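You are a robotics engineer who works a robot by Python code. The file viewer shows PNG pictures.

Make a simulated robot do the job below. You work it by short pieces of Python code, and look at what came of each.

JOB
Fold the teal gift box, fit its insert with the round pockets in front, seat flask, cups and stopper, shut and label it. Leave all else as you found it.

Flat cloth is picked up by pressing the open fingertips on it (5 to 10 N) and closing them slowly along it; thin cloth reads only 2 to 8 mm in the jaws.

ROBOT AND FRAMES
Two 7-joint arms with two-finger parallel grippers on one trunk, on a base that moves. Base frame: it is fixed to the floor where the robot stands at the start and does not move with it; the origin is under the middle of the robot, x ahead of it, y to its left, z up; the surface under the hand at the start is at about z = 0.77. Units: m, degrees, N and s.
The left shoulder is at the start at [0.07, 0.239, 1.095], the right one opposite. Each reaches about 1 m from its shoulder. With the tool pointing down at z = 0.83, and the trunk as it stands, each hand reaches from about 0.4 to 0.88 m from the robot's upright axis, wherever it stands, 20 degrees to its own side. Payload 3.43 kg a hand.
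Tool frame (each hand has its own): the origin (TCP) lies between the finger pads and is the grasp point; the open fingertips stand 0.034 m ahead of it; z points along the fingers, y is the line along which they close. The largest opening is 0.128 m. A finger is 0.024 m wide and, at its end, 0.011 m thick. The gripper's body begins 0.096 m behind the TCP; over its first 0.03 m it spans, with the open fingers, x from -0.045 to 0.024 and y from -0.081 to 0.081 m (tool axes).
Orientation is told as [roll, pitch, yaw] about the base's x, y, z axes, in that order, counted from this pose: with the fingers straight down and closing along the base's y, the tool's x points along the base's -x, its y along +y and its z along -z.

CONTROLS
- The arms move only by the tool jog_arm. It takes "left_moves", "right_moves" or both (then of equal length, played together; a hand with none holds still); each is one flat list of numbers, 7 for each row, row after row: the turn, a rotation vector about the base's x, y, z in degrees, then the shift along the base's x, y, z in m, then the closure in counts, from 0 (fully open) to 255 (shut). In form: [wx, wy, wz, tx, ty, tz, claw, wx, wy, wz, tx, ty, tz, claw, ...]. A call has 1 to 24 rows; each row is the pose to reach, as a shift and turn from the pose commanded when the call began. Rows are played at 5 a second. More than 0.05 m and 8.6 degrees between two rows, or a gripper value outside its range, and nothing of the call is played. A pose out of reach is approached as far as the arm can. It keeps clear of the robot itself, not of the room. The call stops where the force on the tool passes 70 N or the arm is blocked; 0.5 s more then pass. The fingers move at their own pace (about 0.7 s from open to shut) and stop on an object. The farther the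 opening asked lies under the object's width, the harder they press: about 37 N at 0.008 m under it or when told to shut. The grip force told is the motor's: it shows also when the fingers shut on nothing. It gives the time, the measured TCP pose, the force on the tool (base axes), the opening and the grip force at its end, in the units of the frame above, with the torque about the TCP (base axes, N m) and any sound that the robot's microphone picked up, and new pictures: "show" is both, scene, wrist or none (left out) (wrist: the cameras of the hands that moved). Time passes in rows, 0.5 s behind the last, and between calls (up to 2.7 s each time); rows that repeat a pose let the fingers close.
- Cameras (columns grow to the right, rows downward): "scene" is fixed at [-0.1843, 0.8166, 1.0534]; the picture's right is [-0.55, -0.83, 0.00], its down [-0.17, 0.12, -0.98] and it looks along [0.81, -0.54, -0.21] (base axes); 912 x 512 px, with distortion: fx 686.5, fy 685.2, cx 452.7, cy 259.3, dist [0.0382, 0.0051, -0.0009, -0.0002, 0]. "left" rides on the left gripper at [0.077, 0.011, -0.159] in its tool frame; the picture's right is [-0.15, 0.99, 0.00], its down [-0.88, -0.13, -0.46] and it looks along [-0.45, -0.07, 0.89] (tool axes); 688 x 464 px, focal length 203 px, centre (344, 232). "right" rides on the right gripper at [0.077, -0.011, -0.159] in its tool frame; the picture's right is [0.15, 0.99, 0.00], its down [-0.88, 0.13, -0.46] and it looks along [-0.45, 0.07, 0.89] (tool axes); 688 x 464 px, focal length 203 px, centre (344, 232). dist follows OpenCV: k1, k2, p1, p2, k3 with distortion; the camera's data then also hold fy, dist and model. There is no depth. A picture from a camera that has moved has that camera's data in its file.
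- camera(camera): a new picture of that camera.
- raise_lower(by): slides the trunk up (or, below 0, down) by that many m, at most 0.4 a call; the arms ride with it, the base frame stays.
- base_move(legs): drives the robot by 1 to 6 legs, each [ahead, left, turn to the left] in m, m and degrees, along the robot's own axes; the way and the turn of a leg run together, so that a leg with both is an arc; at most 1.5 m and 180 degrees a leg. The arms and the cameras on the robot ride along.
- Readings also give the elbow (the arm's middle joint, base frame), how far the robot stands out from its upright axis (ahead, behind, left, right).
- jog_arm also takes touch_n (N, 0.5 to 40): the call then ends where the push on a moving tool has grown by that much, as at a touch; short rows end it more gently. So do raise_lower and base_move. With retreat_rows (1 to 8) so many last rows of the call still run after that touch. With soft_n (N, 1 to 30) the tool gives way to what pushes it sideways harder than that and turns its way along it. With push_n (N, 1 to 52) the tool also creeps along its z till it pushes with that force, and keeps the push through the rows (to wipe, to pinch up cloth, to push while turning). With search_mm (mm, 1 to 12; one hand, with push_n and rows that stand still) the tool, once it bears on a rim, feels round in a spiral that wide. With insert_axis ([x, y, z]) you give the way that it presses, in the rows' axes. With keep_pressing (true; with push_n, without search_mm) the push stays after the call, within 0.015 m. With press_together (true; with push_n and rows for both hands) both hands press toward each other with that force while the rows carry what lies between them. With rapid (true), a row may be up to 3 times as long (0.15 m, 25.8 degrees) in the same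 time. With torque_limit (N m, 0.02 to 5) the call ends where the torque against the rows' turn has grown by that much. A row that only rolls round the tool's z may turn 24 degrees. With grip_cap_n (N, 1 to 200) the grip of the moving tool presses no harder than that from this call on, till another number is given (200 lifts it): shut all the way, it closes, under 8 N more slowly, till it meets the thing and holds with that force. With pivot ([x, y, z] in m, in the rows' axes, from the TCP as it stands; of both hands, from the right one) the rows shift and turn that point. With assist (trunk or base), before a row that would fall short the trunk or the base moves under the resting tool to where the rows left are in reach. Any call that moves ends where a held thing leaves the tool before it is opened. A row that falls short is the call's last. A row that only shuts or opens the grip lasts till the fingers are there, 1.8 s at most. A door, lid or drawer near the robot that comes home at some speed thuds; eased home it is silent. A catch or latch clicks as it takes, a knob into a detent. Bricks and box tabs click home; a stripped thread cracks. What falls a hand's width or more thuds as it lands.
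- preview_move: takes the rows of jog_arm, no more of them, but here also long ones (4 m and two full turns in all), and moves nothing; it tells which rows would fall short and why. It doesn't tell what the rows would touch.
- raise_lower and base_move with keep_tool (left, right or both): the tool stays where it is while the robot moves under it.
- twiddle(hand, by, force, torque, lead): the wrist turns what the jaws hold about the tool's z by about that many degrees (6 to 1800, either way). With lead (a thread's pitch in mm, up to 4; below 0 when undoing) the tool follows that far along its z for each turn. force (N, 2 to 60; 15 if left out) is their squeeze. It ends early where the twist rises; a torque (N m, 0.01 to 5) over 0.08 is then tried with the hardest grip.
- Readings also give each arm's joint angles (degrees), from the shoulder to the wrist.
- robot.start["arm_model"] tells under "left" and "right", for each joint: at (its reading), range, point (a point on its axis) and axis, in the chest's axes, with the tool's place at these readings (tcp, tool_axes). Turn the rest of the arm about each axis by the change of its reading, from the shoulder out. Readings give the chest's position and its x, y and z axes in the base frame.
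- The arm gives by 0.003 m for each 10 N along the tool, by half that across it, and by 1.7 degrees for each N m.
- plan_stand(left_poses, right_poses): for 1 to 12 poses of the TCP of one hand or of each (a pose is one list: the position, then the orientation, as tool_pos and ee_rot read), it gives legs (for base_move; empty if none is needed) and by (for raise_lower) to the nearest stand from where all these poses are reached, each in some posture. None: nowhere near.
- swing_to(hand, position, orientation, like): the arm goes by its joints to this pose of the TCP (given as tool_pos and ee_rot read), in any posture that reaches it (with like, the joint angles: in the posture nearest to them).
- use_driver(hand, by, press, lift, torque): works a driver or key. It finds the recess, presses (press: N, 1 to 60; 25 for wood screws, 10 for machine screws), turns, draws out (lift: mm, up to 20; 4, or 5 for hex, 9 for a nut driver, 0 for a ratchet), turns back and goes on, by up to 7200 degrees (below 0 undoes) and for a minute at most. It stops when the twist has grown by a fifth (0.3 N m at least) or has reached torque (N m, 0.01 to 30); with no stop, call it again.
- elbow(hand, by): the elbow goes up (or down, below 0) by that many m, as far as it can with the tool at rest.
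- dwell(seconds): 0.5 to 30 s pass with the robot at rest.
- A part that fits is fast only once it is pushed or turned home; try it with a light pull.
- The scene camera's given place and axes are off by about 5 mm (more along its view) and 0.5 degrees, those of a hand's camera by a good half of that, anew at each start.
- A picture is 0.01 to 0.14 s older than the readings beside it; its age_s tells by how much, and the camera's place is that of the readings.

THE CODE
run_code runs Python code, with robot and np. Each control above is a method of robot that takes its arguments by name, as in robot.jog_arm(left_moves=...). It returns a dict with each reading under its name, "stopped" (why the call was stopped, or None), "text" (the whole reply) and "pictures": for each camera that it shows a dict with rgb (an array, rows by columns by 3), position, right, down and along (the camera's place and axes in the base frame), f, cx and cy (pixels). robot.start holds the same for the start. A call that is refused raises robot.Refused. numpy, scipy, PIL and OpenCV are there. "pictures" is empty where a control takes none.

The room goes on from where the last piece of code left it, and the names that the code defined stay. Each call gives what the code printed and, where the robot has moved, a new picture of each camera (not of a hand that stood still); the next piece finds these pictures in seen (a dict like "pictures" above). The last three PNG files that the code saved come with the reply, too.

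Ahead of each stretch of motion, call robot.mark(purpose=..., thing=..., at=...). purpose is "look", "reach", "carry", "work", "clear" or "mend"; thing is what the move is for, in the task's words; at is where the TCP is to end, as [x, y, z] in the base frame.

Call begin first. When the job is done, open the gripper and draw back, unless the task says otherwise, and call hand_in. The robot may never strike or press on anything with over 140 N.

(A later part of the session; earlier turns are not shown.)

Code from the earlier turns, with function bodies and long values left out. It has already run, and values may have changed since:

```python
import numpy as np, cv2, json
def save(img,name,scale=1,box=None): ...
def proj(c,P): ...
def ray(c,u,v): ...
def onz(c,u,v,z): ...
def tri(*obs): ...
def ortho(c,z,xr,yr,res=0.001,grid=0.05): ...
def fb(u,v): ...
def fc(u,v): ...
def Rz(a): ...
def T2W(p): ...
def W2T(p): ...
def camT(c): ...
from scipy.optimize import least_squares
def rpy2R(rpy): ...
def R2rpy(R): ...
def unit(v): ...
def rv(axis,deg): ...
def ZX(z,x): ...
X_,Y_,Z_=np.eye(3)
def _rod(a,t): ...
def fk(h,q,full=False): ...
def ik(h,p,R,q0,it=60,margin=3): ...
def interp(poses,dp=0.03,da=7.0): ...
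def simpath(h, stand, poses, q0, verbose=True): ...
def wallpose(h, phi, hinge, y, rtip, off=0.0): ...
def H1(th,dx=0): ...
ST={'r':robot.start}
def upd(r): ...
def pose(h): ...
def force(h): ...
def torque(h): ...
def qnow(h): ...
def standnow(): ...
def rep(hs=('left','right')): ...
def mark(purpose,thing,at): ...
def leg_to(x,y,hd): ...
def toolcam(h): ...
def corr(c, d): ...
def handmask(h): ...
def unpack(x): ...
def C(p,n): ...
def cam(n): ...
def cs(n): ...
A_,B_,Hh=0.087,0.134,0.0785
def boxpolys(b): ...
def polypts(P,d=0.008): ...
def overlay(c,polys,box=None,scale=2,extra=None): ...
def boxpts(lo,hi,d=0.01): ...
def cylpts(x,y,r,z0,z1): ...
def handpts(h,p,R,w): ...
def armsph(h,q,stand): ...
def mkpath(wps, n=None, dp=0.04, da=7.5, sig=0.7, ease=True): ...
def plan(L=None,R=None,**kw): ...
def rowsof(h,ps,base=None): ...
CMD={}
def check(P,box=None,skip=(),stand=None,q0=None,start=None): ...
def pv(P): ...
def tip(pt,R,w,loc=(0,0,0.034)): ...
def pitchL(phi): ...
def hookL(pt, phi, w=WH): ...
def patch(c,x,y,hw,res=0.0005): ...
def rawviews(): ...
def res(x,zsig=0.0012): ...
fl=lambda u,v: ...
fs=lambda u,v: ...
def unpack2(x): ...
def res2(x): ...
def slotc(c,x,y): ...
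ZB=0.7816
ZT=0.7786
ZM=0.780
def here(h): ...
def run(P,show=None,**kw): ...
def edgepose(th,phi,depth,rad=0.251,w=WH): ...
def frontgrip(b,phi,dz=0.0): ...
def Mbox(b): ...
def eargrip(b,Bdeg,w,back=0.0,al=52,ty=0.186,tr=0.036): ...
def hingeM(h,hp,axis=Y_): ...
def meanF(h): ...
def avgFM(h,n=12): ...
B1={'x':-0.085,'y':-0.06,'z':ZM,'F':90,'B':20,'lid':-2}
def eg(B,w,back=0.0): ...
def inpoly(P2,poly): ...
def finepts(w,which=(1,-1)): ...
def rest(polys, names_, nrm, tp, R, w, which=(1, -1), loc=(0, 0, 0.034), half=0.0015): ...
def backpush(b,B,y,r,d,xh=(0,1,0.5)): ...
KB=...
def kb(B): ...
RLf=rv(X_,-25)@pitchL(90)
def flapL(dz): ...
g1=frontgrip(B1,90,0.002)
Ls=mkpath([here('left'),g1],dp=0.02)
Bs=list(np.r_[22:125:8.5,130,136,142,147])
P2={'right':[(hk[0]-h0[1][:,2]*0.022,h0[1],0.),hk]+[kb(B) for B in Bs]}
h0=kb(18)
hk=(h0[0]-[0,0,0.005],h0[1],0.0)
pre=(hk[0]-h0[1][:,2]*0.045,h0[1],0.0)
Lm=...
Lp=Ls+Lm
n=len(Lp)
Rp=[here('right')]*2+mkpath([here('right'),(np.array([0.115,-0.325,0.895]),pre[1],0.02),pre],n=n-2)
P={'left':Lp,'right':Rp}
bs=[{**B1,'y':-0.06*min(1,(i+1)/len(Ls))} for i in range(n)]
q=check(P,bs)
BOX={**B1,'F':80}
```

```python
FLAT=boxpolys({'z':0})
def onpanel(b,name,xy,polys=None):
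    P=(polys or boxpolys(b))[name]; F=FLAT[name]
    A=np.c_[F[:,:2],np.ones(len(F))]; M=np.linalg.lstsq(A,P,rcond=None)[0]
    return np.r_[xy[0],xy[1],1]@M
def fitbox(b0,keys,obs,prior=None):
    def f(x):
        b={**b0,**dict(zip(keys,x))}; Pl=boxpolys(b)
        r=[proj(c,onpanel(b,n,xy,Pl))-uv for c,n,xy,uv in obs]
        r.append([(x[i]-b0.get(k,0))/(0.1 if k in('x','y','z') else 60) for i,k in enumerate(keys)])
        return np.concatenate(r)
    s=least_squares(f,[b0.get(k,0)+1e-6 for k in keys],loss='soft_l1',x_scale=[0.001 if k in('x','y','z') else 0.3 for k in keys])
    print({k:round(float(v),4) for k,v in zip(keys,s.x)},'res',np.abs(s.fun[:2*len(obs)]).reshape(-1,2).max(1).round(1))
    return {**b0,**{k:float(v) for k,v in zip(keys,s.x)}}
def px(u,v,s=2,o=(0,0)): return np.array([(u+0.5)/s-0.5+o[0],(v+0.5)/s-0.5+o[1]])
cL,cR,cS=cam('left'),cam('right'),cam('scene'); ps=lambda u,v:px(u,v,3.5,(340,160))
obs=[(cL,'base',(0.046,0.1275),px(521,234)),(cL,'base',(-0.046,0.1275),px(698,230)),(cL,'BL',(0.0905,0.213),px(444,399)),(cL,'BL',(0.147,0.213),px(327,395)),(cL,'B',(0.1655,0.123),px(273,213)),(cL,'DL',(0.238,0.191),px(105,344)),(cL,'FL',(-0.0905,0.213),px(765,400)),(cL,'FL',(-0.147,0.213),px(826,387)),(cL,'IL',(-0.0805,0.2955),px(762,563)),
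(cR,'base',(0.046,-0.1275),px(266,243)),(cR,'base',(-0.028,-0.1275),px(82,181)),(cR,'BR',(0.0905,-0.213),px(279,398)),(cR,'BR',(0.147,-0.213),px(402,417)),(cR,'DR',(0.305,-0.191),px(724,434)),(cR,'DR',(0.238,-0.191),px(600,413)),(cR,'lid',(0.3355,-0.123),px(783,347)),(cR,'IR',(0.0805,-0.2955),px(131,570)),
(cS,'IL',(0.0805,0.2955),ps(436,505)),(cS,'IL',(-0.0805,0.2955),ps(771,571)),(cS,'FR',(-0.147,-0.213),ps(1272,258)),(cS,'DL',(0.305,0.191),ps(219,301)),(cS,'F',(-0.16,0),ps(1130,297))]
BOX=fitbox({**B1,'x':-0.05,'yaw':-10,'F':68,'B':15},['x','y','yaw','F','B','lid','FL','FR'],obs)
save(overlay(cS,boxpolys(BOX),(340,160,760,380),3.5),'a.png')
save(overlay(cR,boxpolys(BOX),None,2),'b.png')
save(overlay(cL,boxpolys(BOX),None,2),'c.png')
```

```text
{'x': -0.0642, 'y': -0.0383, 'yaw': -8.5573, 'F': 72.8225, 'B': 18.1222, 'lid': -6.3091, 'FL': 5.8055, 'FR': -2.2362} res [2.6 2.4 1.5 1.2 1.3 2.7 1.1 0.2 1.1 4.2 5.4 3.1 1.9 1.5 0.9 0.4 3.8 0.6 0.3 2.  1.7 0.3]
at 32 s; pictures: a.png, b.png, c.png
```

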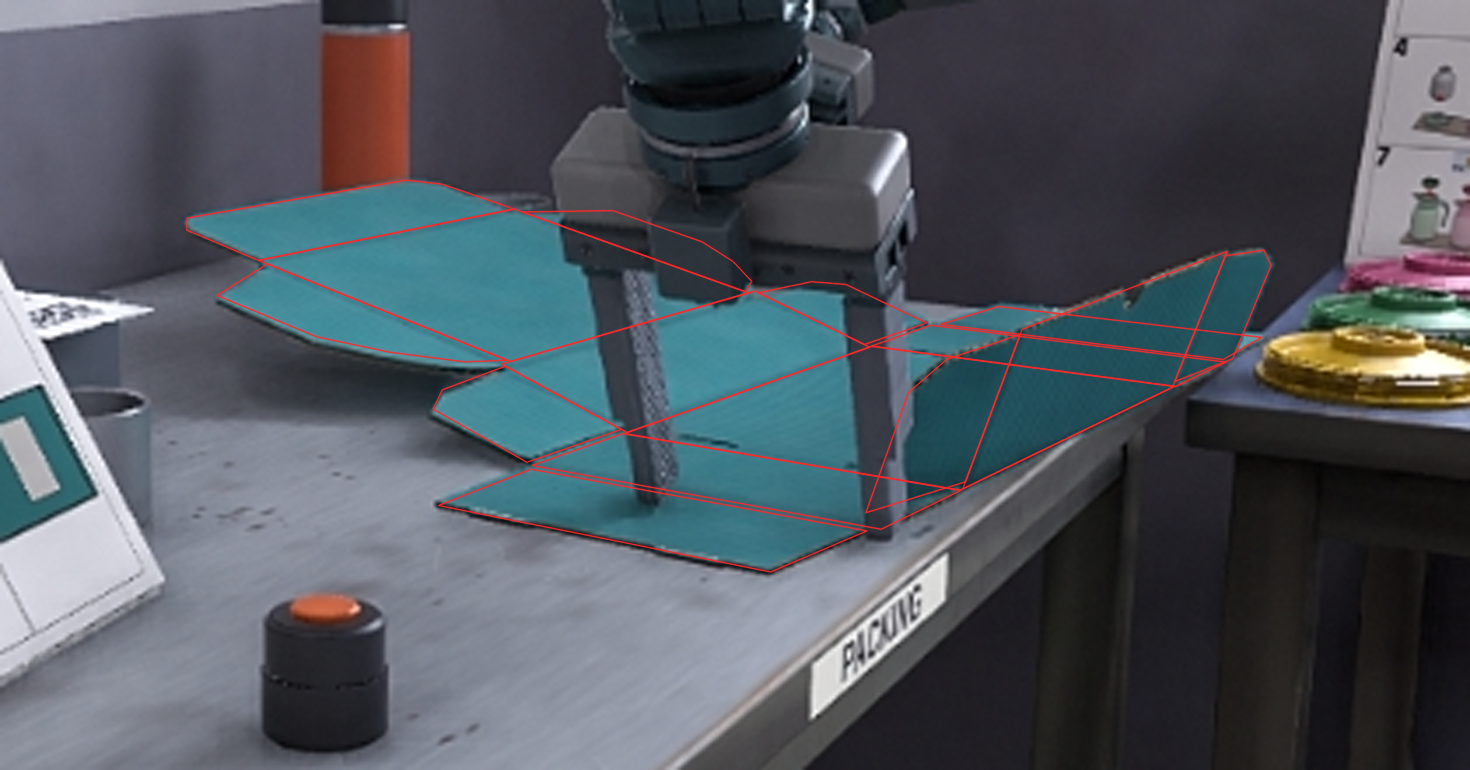

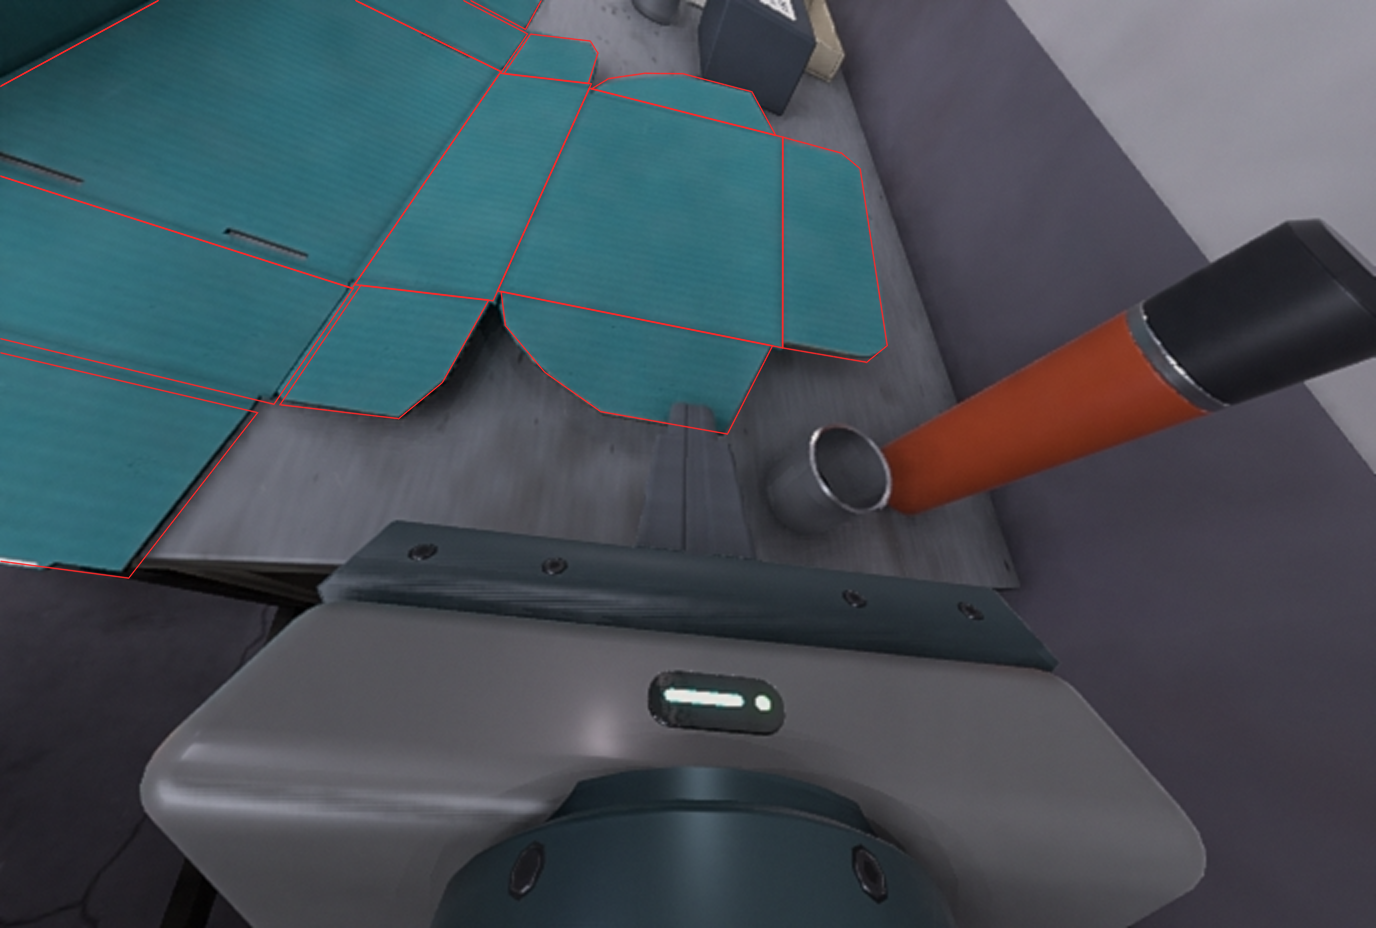

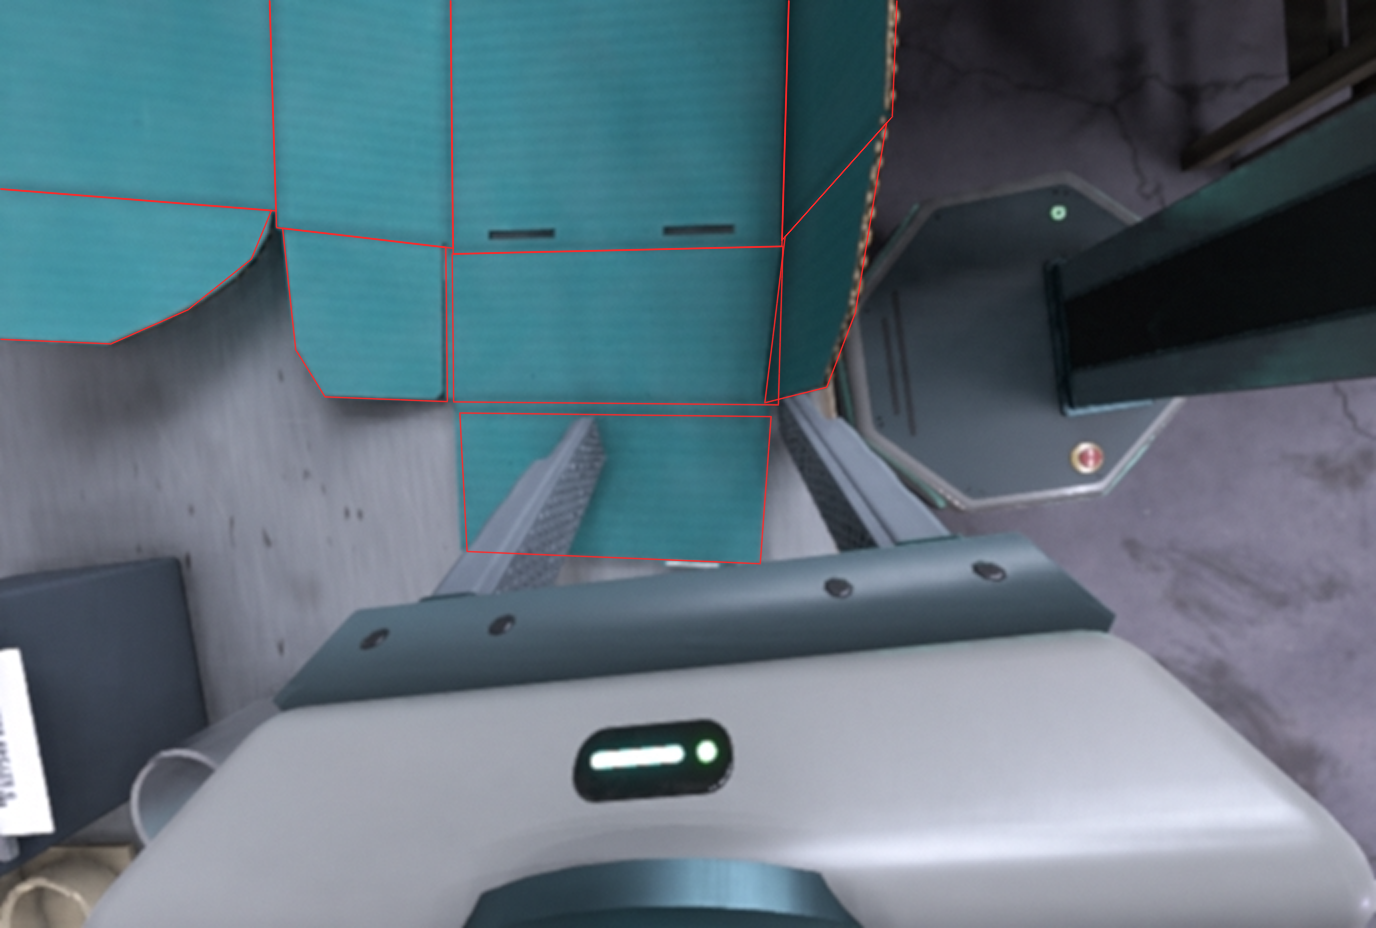

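```python
B1={**BOX,'B':20,'lid':-2,'FL':0,'FR':0}
def loc2T(b,p): Rb,tb=Mbox(b); return Rb@np.array(p,float)+tb
def kb(B):
    v=[np.interp(B,KB[:,0],KB[:,i]) for i in range(1,6)]; Rb,_=Mbox(B1); return backpush(B1,B,v[0],v[1],Rb@np.array(v[2:]),Rb@np.array([0,1,0.5]))
h0=kb(18); hk=(h0[0]-[0,0,0.005],h0[1],0.0); pre=(hk[0]-h0[1][:,2]*0.05,h0[1],0.0)
Rb,tb=Mbox(B1); RLf=Rb@rv(X_,-25)@pitchL(90)
def flapL(dz): return tip(loc2T(B1,[0.003,0.257,0.0016+0.012*np.sin(np.radians(25))+dz]),RLf,0.11)
pL,RL_,wL=here('left')
Lp=mkpath([here('left'),(pL+[0.003,0.004,0.018],RL_,0.09),flapL(0.016),flapL(0.008)],dp=0.02,sig=0.3)
Rp=mkpath([here('right'),pre],n=len(Lp))
P={'left':Lp,'right':Rp}; check(P,BOX); print(pre[0],here('right')[0])
mark('mend','teal gift box: pin the flap with both fingertips',Lp[-1][0])
r=run(P); rep()
r=run({'left':[here('left')]*2},push_n=20,keep_pressing=True,insert_axis=[0,0,-1]); rep(['left'])
save(overlay(cam('scene'),boxpolys(B1),(340,160,760,380),3.5),'a.png')
save(overlay(cam('right'),boxpolys(B1),None,2),'b.png')
save(overlay(cam('left'),boxpolys(B1),None,2),'c.png')
```

```text
rows 6 ik {'left': array([0., 0.]), 'right': array([0., 0.])} q {'left': array([  82.,   39., -102.,   99.,  -81.,   55.,  -45.]), 'right': array([ 55.,  50., -54.,  52., -57.,  66., -99.])}
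  near: r-fing-b_DR 0.002@0, l-fing-b_FL 0.002@0, l-fing-b_IL 0.010@5, l-fing-table 0.011@5, l-fing-b_OL 0.017@0
[ 0.1563 -0.3121  0.8517] [ 0.175  -0.2941  0.8487]
t 33.6 stopped: None []
  l p [-0.0195  0.23    0.8221] z [-0.08  -0.414 -0.907] x [-0.128 -0.898  0.421] F [ 0.8  0.5 -0.8] M [-0.    0.01  0.01] w 0.1093 g 0.1 q [  81.   39. -101.  100.  -81.   56.  -45.]
  r p [ 0.1564 -0.3121  0.8507] z [ 0.361  0.732 -0.578] x [-0.03   0.629  0.777] F [-0.2 -0.9  0.2] M [0.02 0.01 0.  ] w 0.0 g 28.9 q [ 55.  50. -54.  53. -57.  66. -99.]
  > left_mean force: [-2.45, 0.28, 8.43]
  > right_mean force: [-0.24, -0.3, -0.02]
t 34.4 stopped: None []
  l p [-0.021   0.2287  0.8189] z [-0.066 -0.417 -0.906] x [-0.135 -0.896  0.423] F [-4.1  1.8 19.9] M [-0.01 -0.37  0.03] w 0.1083 g 0.0 q [  81.   39. -101.  100.  -82.   55.  -45.]
at 34 s; pictures: scene, right, left, a.png, b.png, c.png
```

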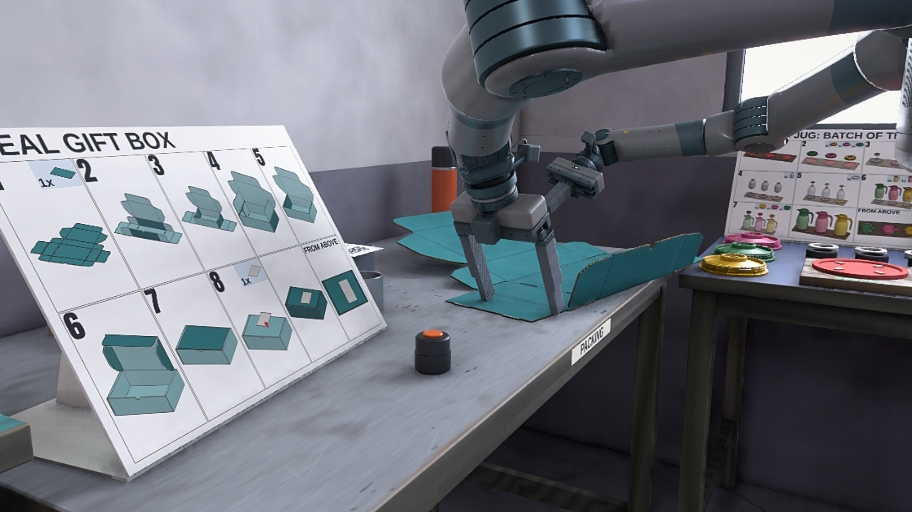

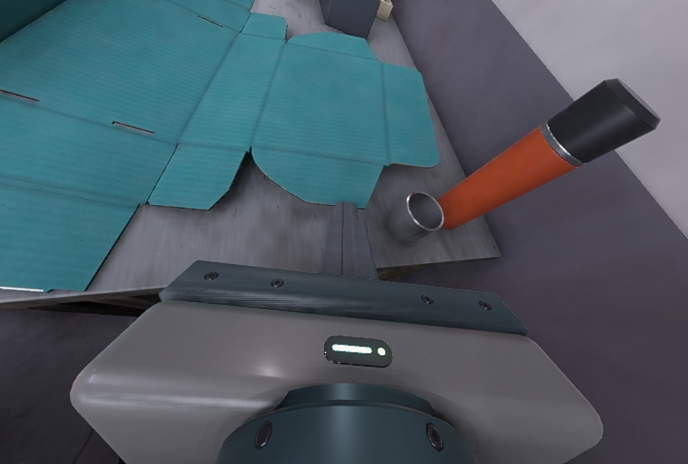

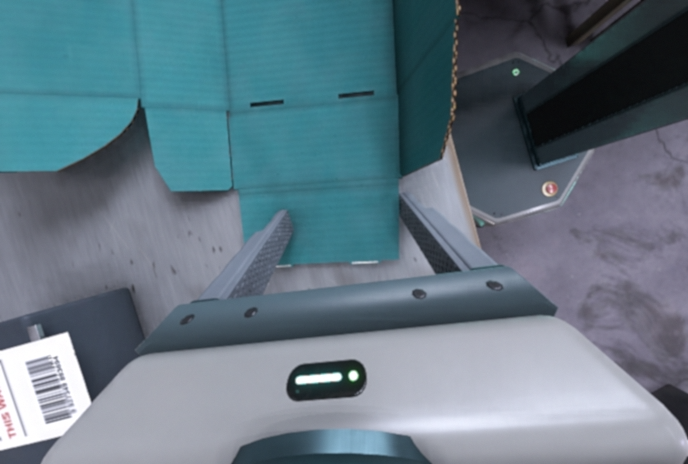

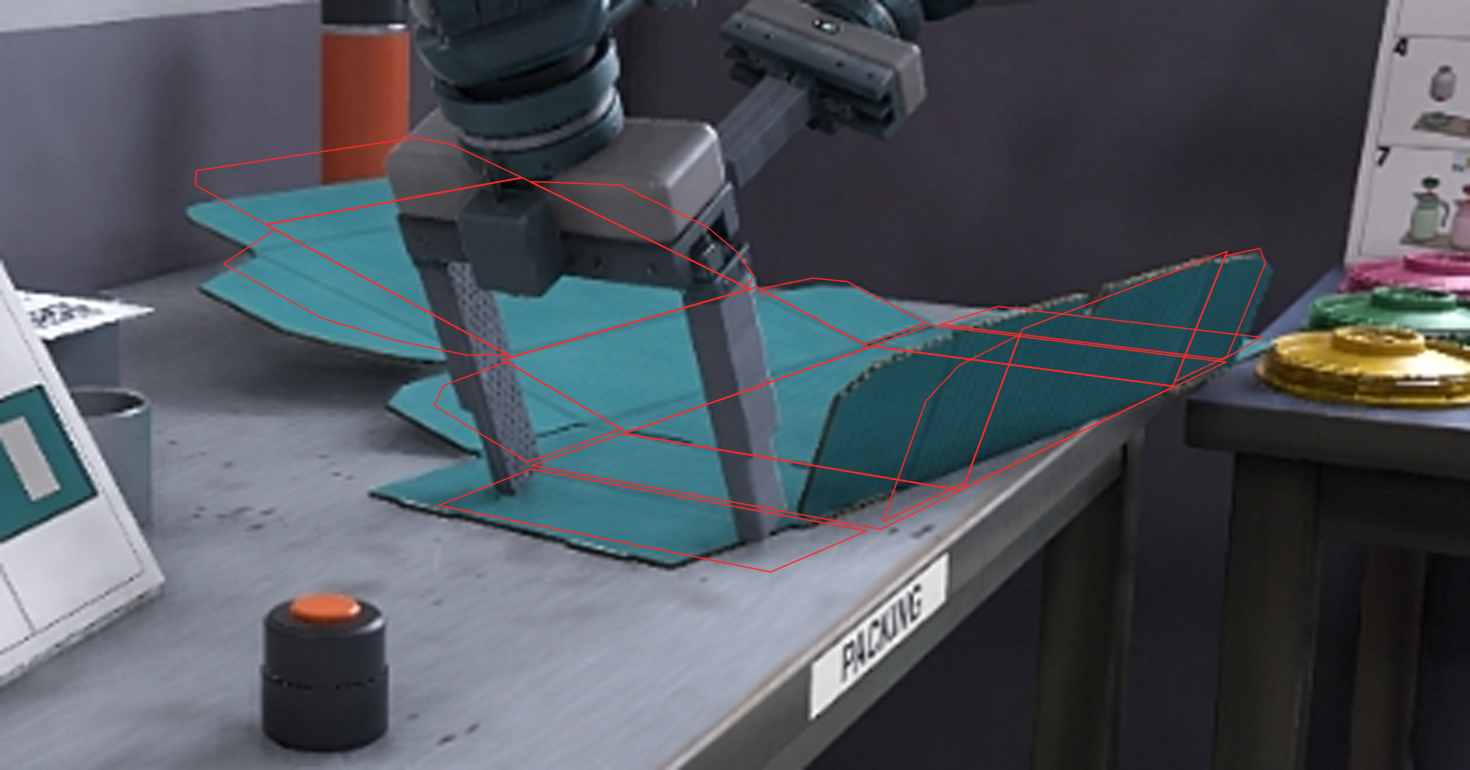

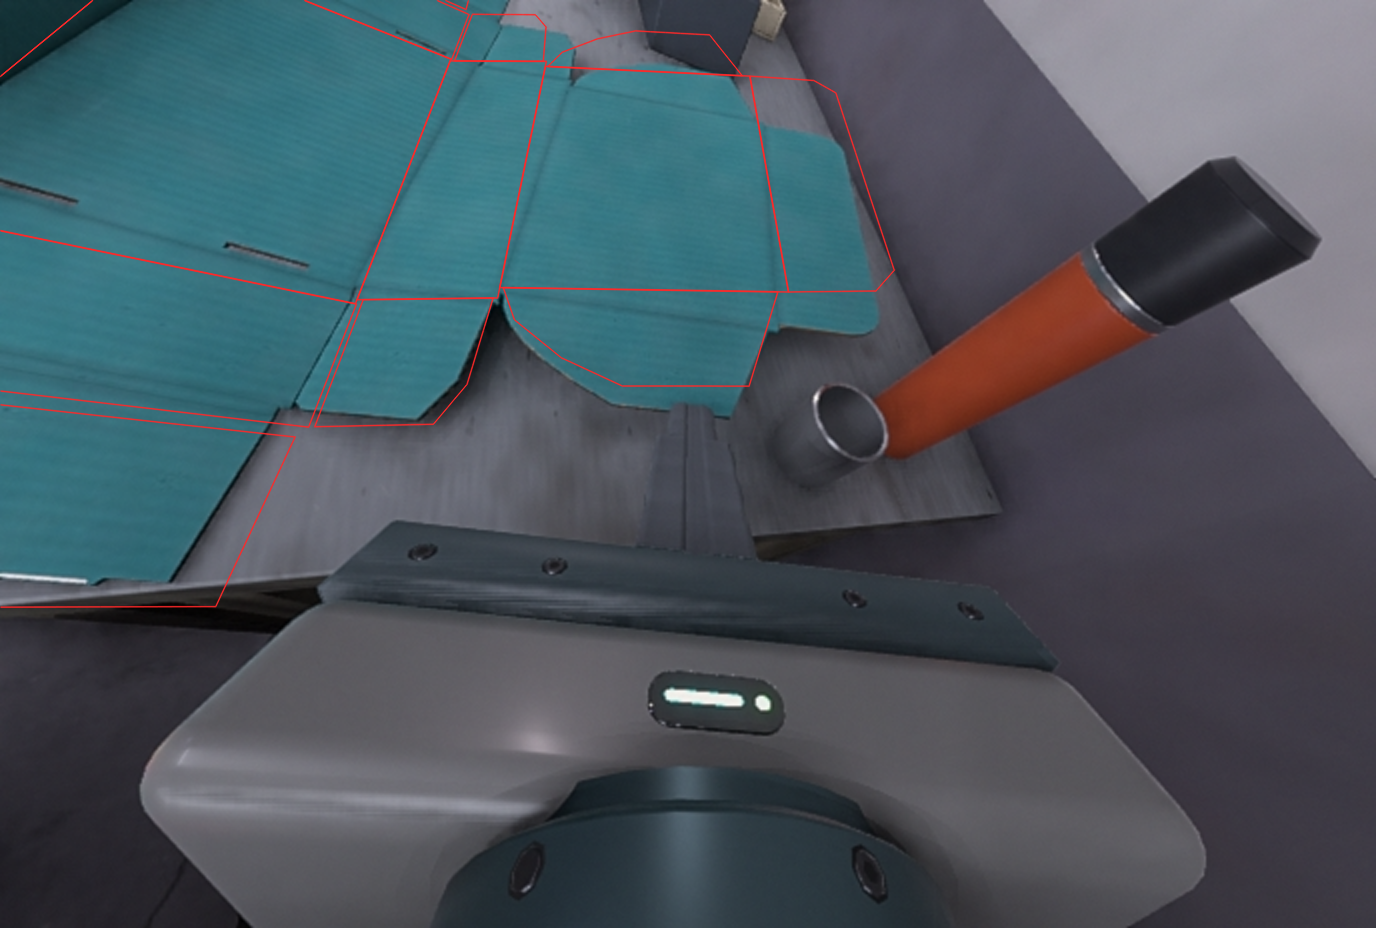

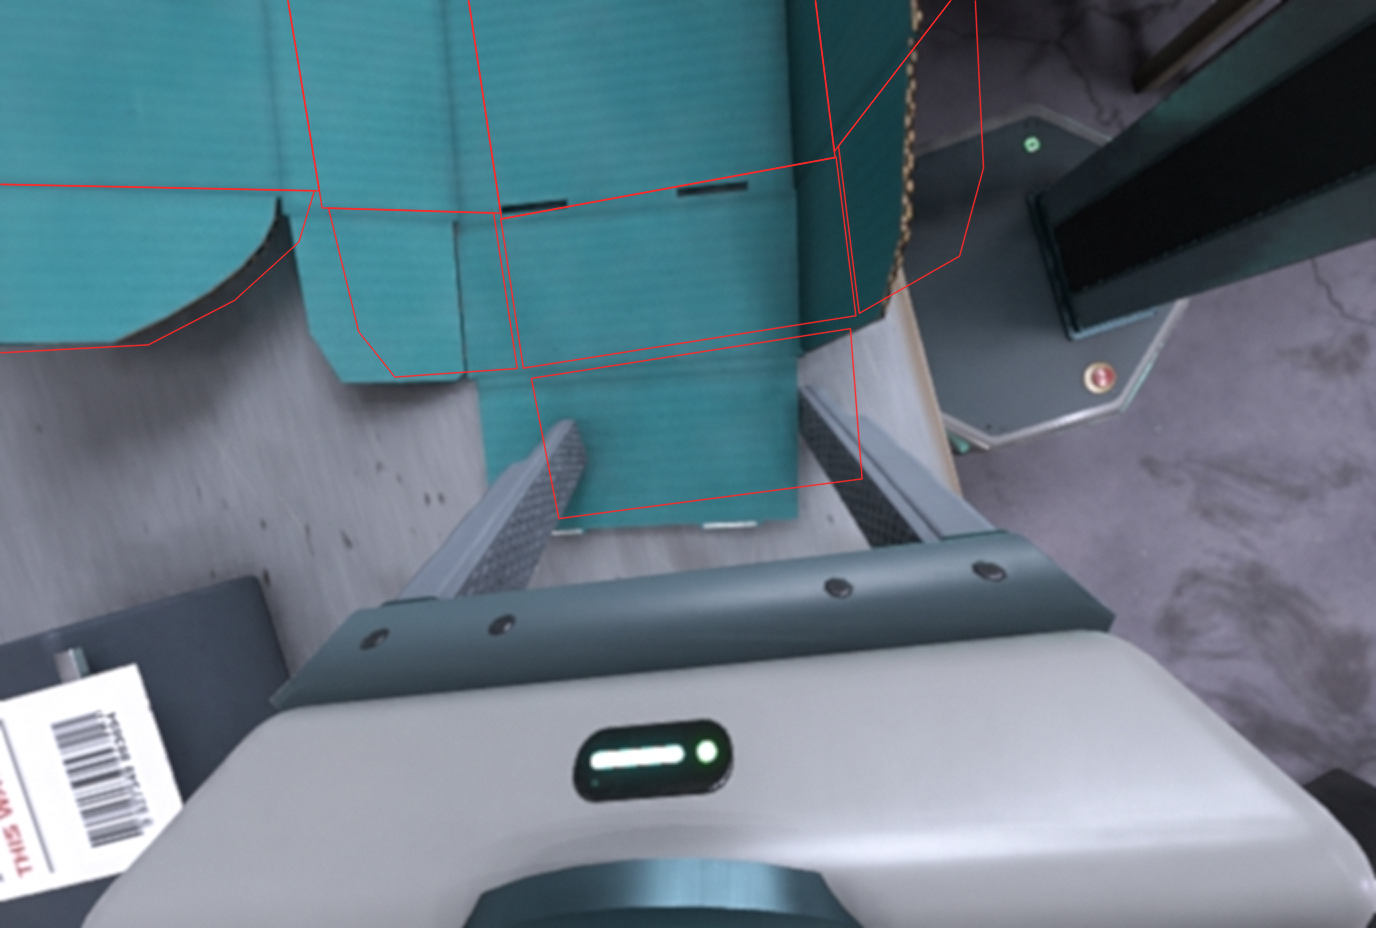

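```python
cL,cR,cS=cam('left'),cam('right'),cam('scene')
obs=[(cL,'base',(0.046,0.1275),px(534,206)),(cL,'base',(-0.046,0.1275),px(712,189)),(cL,'BL',(0.0905,0.213),px(464,379)),(cL,'BL',(0.147,0.213),px(343,382)),(cL,'B',(0.1655,0.123),px(279,198)),(cL,'DL',(0.238,0.191),px(115,342)),(cL,'FL',(-0.0905,0.213),px(802,353)),(cL,'FL',(-0.147,0.213),px(884,317)),(cL,'IL',(-0.0805,0.2955),px(797,518)),
(cR,'base',(0.046,-0.1275),px(267,255)),(cR,'base',(-0.028,-0.1275),px(77,201)),(cR,'BR',(0.0905,-0.213),px(297,406)),(cR,'BR',(0.147,-0.213),px(418,419)),(cR,'DR',(0.305,-0.191),px(733,417)),(cR,'DR',(0.238,-0.191),px(612,404)),(cR,'lid',(0.3355,-0.123),px(778,332)),(cR,'IR',(0.0805,-0.2955),px(172,581)),
(cS,'IL',(0.0805,0.2955),ps(370,493)),(cS,'IL',(-0.0805,0.2955),ps(674,566)),(cS,'FR',(-0.147,-0.213),ps(1272,264)),(cS,'DL',(0.305,0.191),ps(201,288)),(cS,'F',(-0.16,0),ps(1095,301)),(cS,'FL',(-0.147,0.213),ps(834,395)),(cS,'FL',(-0.0905,0.213),ps(802,513)),(cS,'BL',(0.147,0.213),ps(387,405))]
BOX=fitbox({**BOX,'x':-0.05,'yaw':-14},['x','y','yaw','F','B','lid','FL','FR','z'],obs)
save(overlay(cS,boxpolys(BOX),(340,160,760,380),3.5),'a.png')
save(overlay(cR,boxpolys(BOX),None,2),'b.png')
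save(cL['rgb'],'c.png',6,(230,120,480,290))
Rb,tb=Mbox(BOX)
for h in ('left','right'):
    p,R=pose(h); w=ST['r'][h+'_gripper_width']
    for s in (1,-1): print(h,(np.array([p+R@[sx*0.012,s*(w/2+t),0.034] for sx in(1,-1) for t in (0,0.011)])-tb)@Rb)
```

```text
{'x': -0.0523, 'y': -0.0283, 'yaw': -13.1558, 'F': 71.9352, 'B': 16.9516, 'lid': -5.2071, 'FL': 2.5506, 'FR': -1.7726, 'z': 0.783} res [2.  1.7 1.3 0.8 1.1 0.5 1.5 0.7 1.5 2.1 2.8 3.  0.7 1.3 0.7 1.7 3.9 1.4 2.1 0.6 1.2 1.6 1.6 1.9 2.3]
left [[-0.0801  0.228   0.0133]
 [-0.091   0.2271  0.0134]
 [-0.0818  0.2497  0.0032]
 [-0.0928  0.2488  0.0032]]
left [[0.0279 0.2365 0.013 ]
 [0.0389 0.2374 0.013 ]
 [0.0262 0.2582 0.0028]
 [0.0371 0.2591 0.0028]]
right [[ 0.2714 -0.1943  0.0606]
 [ 0.2821 -0.1948  0.0634]
 [ 0.2756 -0.2088  0.042 ]
 [ 0.2862 -0.2093  0.0447]]
right [[ 0.2714 -0.1943  0.0606]
 [ 0.2608 -0.1938  0.0578]
 [ 0.2756 -0.2088  0.042 ]
 [ 0.2649 -0.2083  0.0392]]
at 34 s; pictures: a.png, b.png, c.png
```

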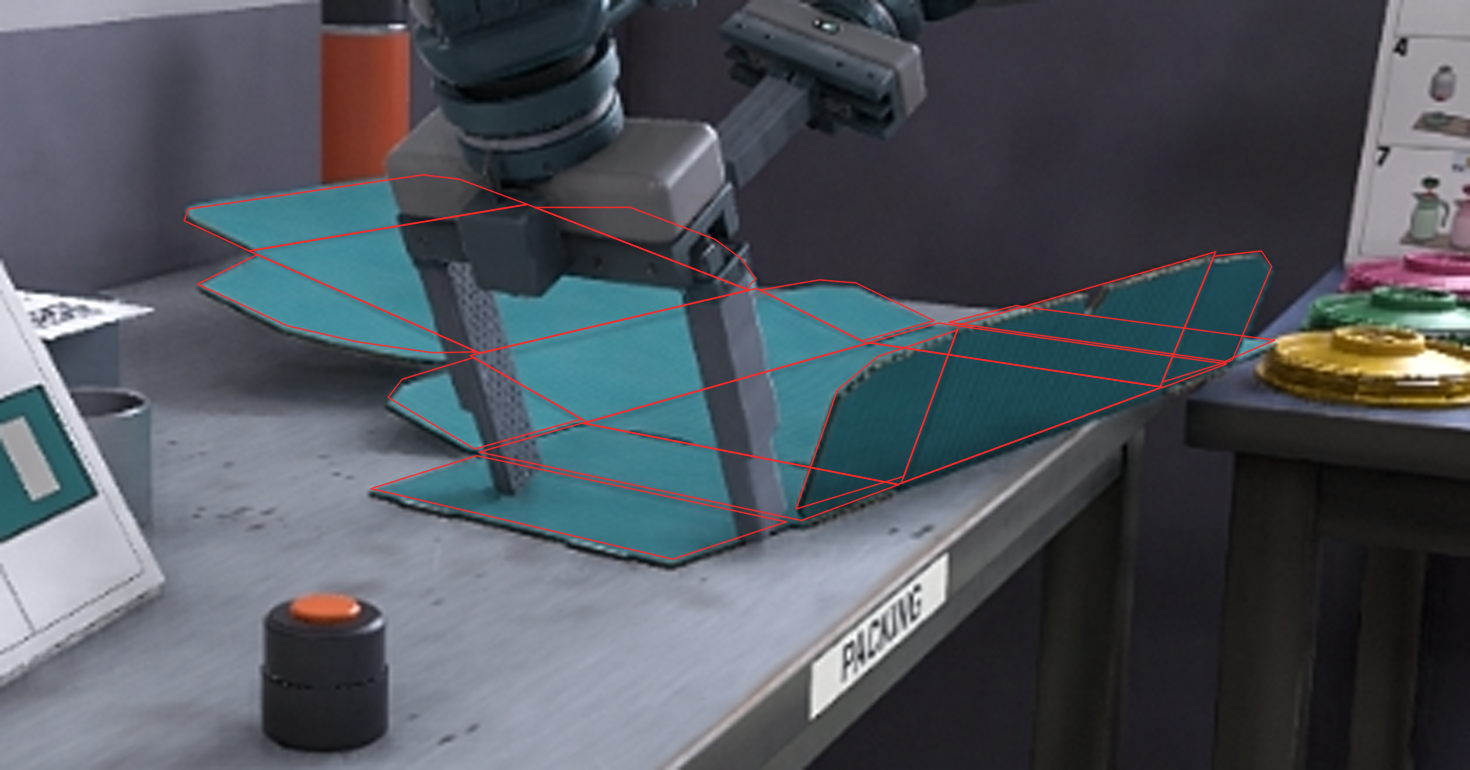

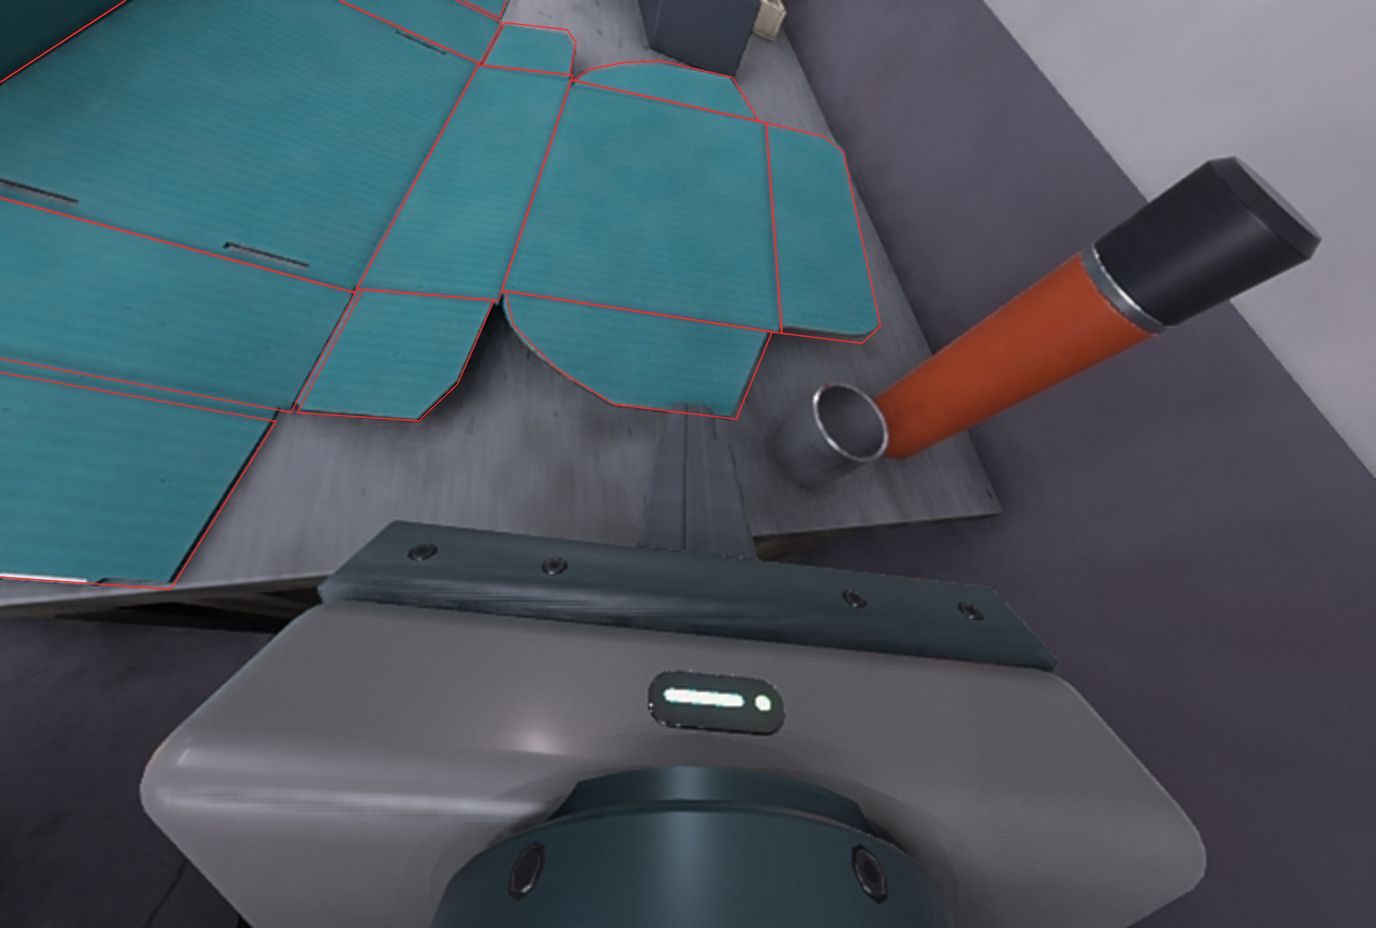

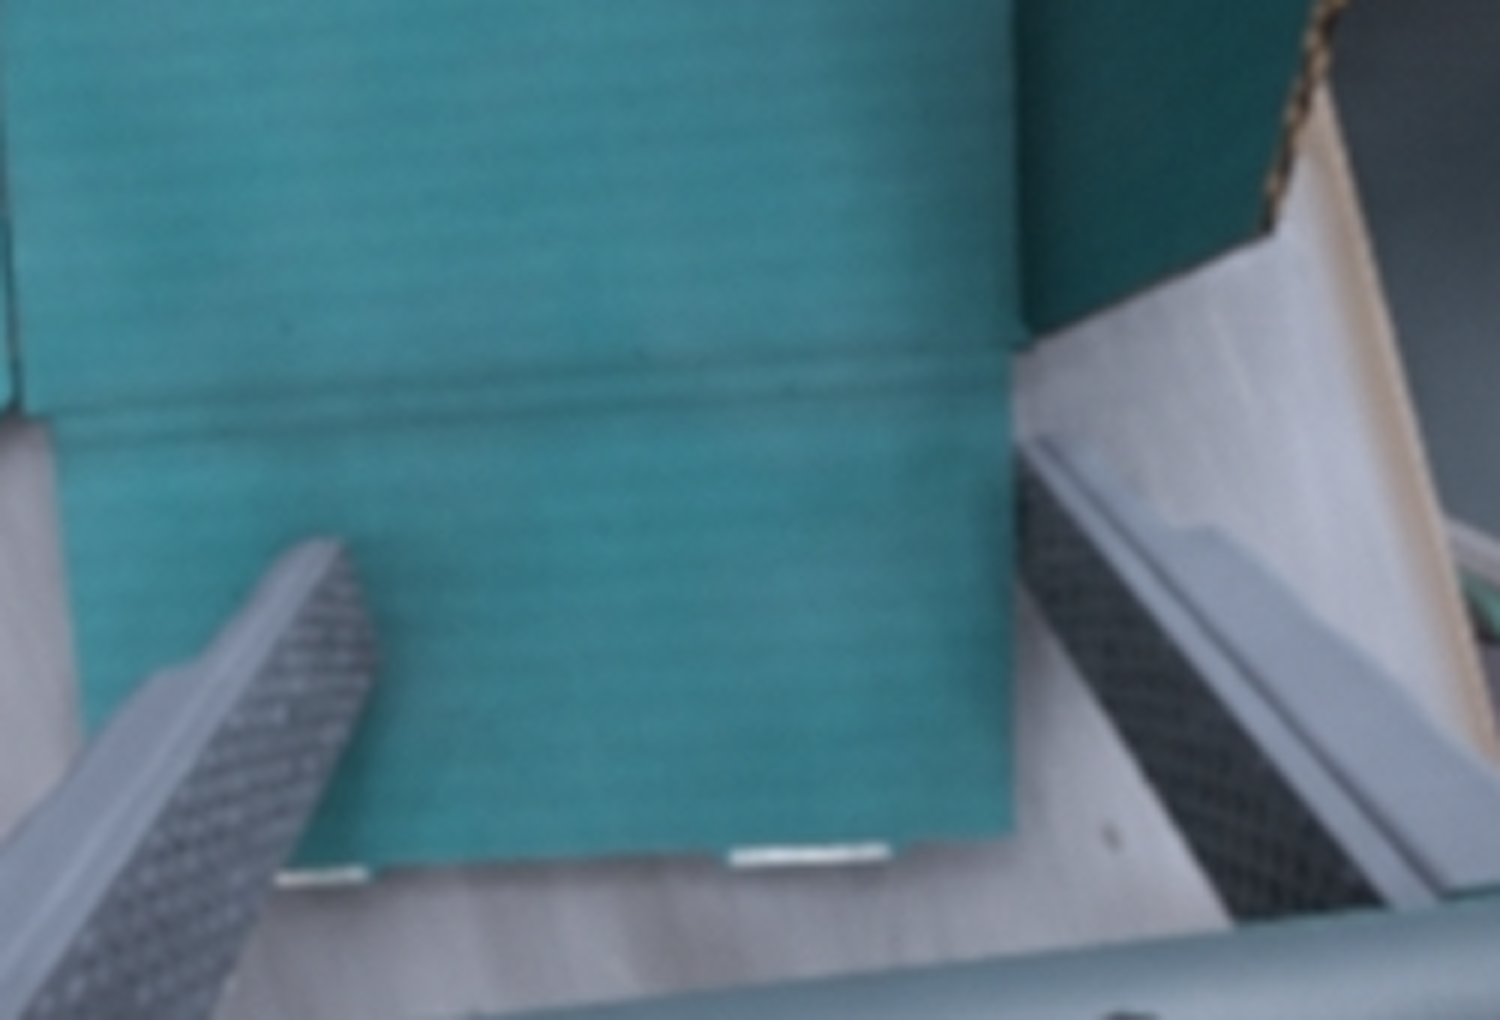

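```python
B1={**BOX,'z':ZM+0.001,'FL':0,'FR':0}; Rb,tb=Mbox(B1)
def lidpush(b,y,r,d,xh=(0,1,0.5)):
    Rb,_=Mbox(b); Pl=boxpolys(b); a=np.radians(b['B']+b['lid']); n=Rb@np.array([np.sin(a),0,-np.cos(a)])
    return rest(Pl,['lid','DR','tuck'],n,onpanel(b,'lid',(A_+r,y),Pl),ZX(-Rb@np.array(d,float),Rb@np.array(xh)),0.0)
d0=(-0.15,-0.81,0.565)
h0=lidpush(B1,-0.176,0.19,d0); hk=(h0[0]-[0,0,0.003],h0[1],0.0)
print('lowest',(finepts(0)@hk[1].T+hk[0])[:,2].min()-ZT)
pR,RR_,_=here('right')
Rp=[(pR+Rb@[0,-0.008,-0.008],RR_,0.),(hk[0]-hk[1][:,2]*0.03,hk[1],0.),(hk[0]-hk[1][:,2]*0.015,hk[1],0.),hk,lidpush({**B1,'B':19,'lid':-4},-0.172,0.19,d0),lidpush({**B1,'B':24,'lid':-2},-0.165,0.188,d0)]
for i in range(4): check({'right':Rp[i:i+1]},B1)
pv({'right':Rp})
mark('reach','teal gift box: lid',Rp[-1][0])
r=run({'right':Rp}); rep()
save(overlay(cam('scene'),boxpolys({**B1,'B':24,'lid':-2}),(340,160,760,380),3.5),'a.png')
```

```text
lowest 0.006692931790639123
rows 1 ik {'right': array([0., 0.])} q {'right': array([  55.,   50.,  -54.,   50.,  -57.,   67., -101.])}
  near: r-fing-b_DR 0.013@0, r-fing-table 0.033@0
rows 1 ik {'right': array([0., 0.])} q {'right': array([ 56.,  47., -55.,  45., -55.,  70., -99.])}
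  near: r-fing-b_DR 0.003@0, r-fing-table 0.024@0
rows 1 ik {'right': array([0., 0.])} q {'right': array([ 56.,  46., -55.,  44., -56.,  69., -99.])}
  near: r-fing-b_DR 0.003@0, r-fing-table 0.015@0
rows 1 ik {'right': array([0., 0.])} q {'right': array([ 55.,  44., -55.,  43., -56.,  69., -99.])}
  near: r-fing-b_DR 0.003@0, r-fing-table 0.007@0
every row is in reach
t 36.3 stopped: None []
  l p [-0.0208  0.2287  0.8188] z [-0.064 -0.418 -0.906] x [-0.133 -0.896  0.423] F [-7.2  2.8 19.3] M [-0.07 -0.36  0.08] w 0.1083 g 0.0 q [  81.   39. -101.  100.  -82.   55.  -45.]
  r p [ 0.1656 -0.2783  0.8399] z [ 0.334  0.758 -0.56 ] x [0.053 0.578 0.814] F [-0.5 -0.6  0.5] M [ 0.03 -0.01  0.03] w 0.0 g 28.8 q [ 56.  47. -55.  51. -57.  66. -94.]
at 36 s; pictures: scene, right, a.png
```

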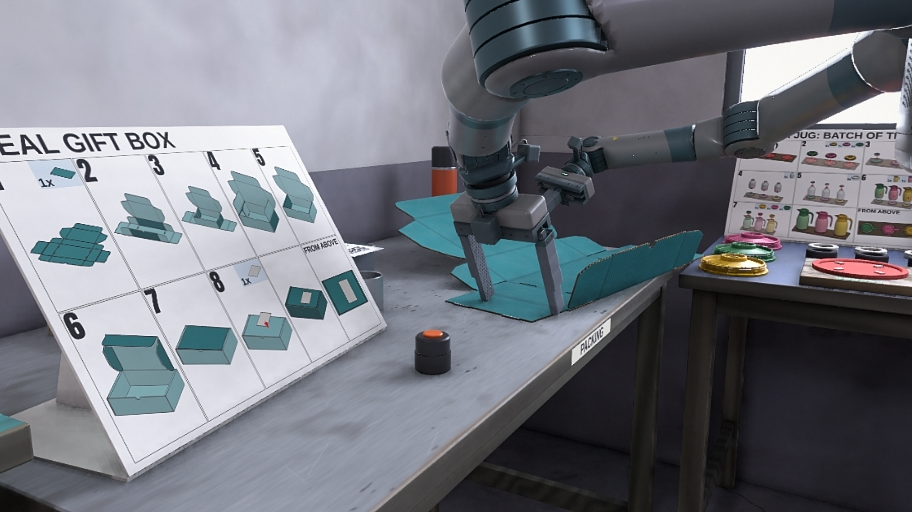

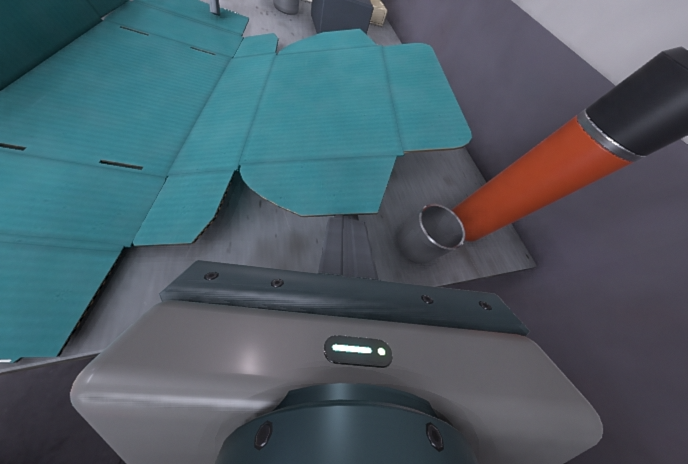

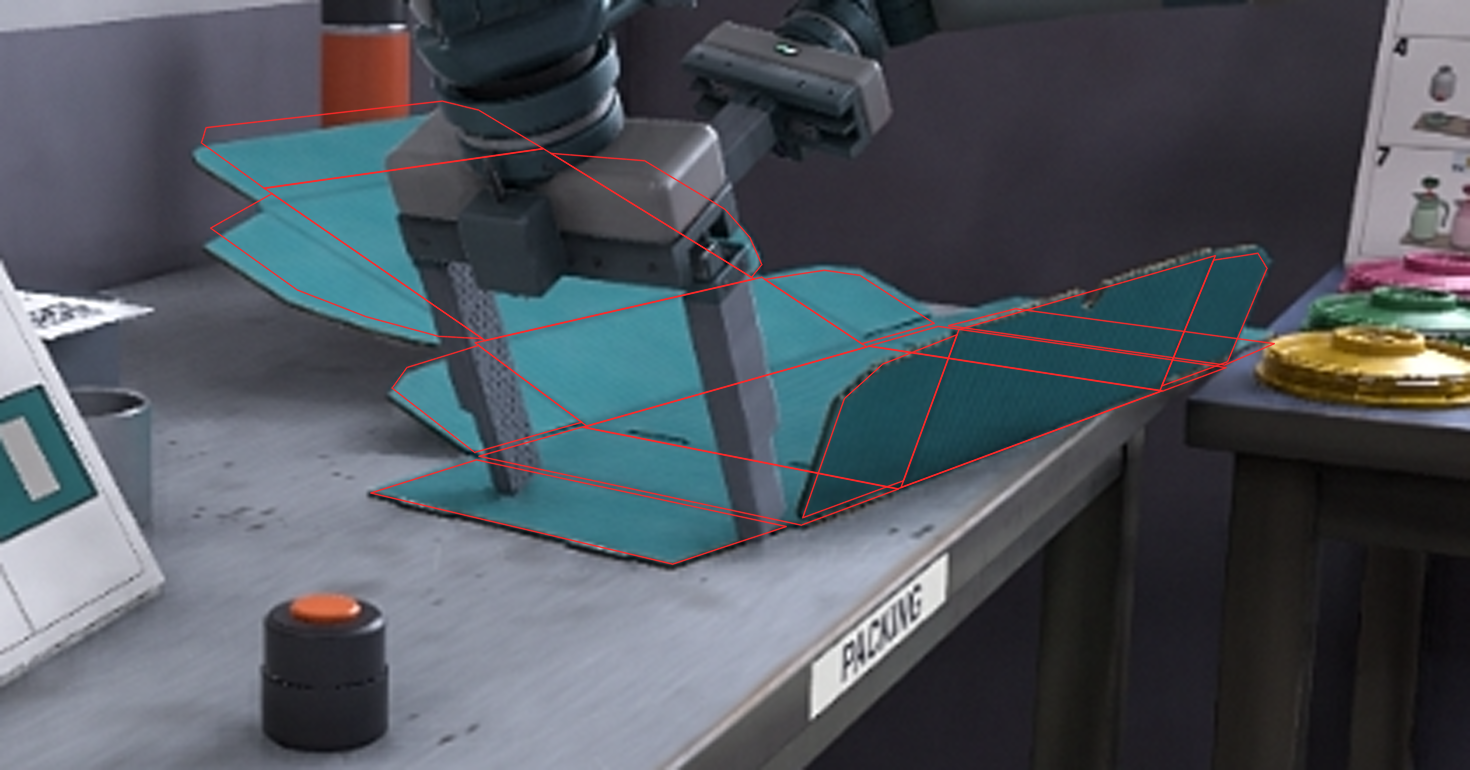

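```python
RLf=Rb@rv(X_,-25)@pitchL(90)
def flapL(dz): return tip(loc2T(B1,[0.004,0.257,0.0016+0.012*np.sin(np.radians(25))+dz]),RLf,0.11)
pL,RL_,wL=here('left')
mark('mend','teal gift box: pin the flap with both fingertips',flapL(0)[0])
r=run({'left':[(pL+Rb@[-0.003,0,0.010],RL_,0.11),(pL+Rb@[-0.003,0.002,0.024],RL_,0.11)]}); CMD.pop('left'); rep(['left'])
save(overlay(cam('scene'),boxpolys({**B1,'B':22,'lid':-2}),(340,160,760,380),3.5),'a.png')
save(overlay(cam('left'),boxpolys({**B1,'B':22,'lid':-2}),None,2),'b.png')
```

```text
off left [ 0.0004  0.0021 -0.0104]
t 37.3 stopped: None []
  l p [-0.0228  0.2334  0.8324] z [-0.079 -0.412 -0.908] x [-0.125 -0.899  0.419] F [-0.3 -0.5 -0.1] M [0.01 0.   0.02] w 0.1091 g 0.0 q [  82.   40. -101.  101.  -81.   57.  -44.]
at 37 s; pictures: scene, left, a.png, b.png
```

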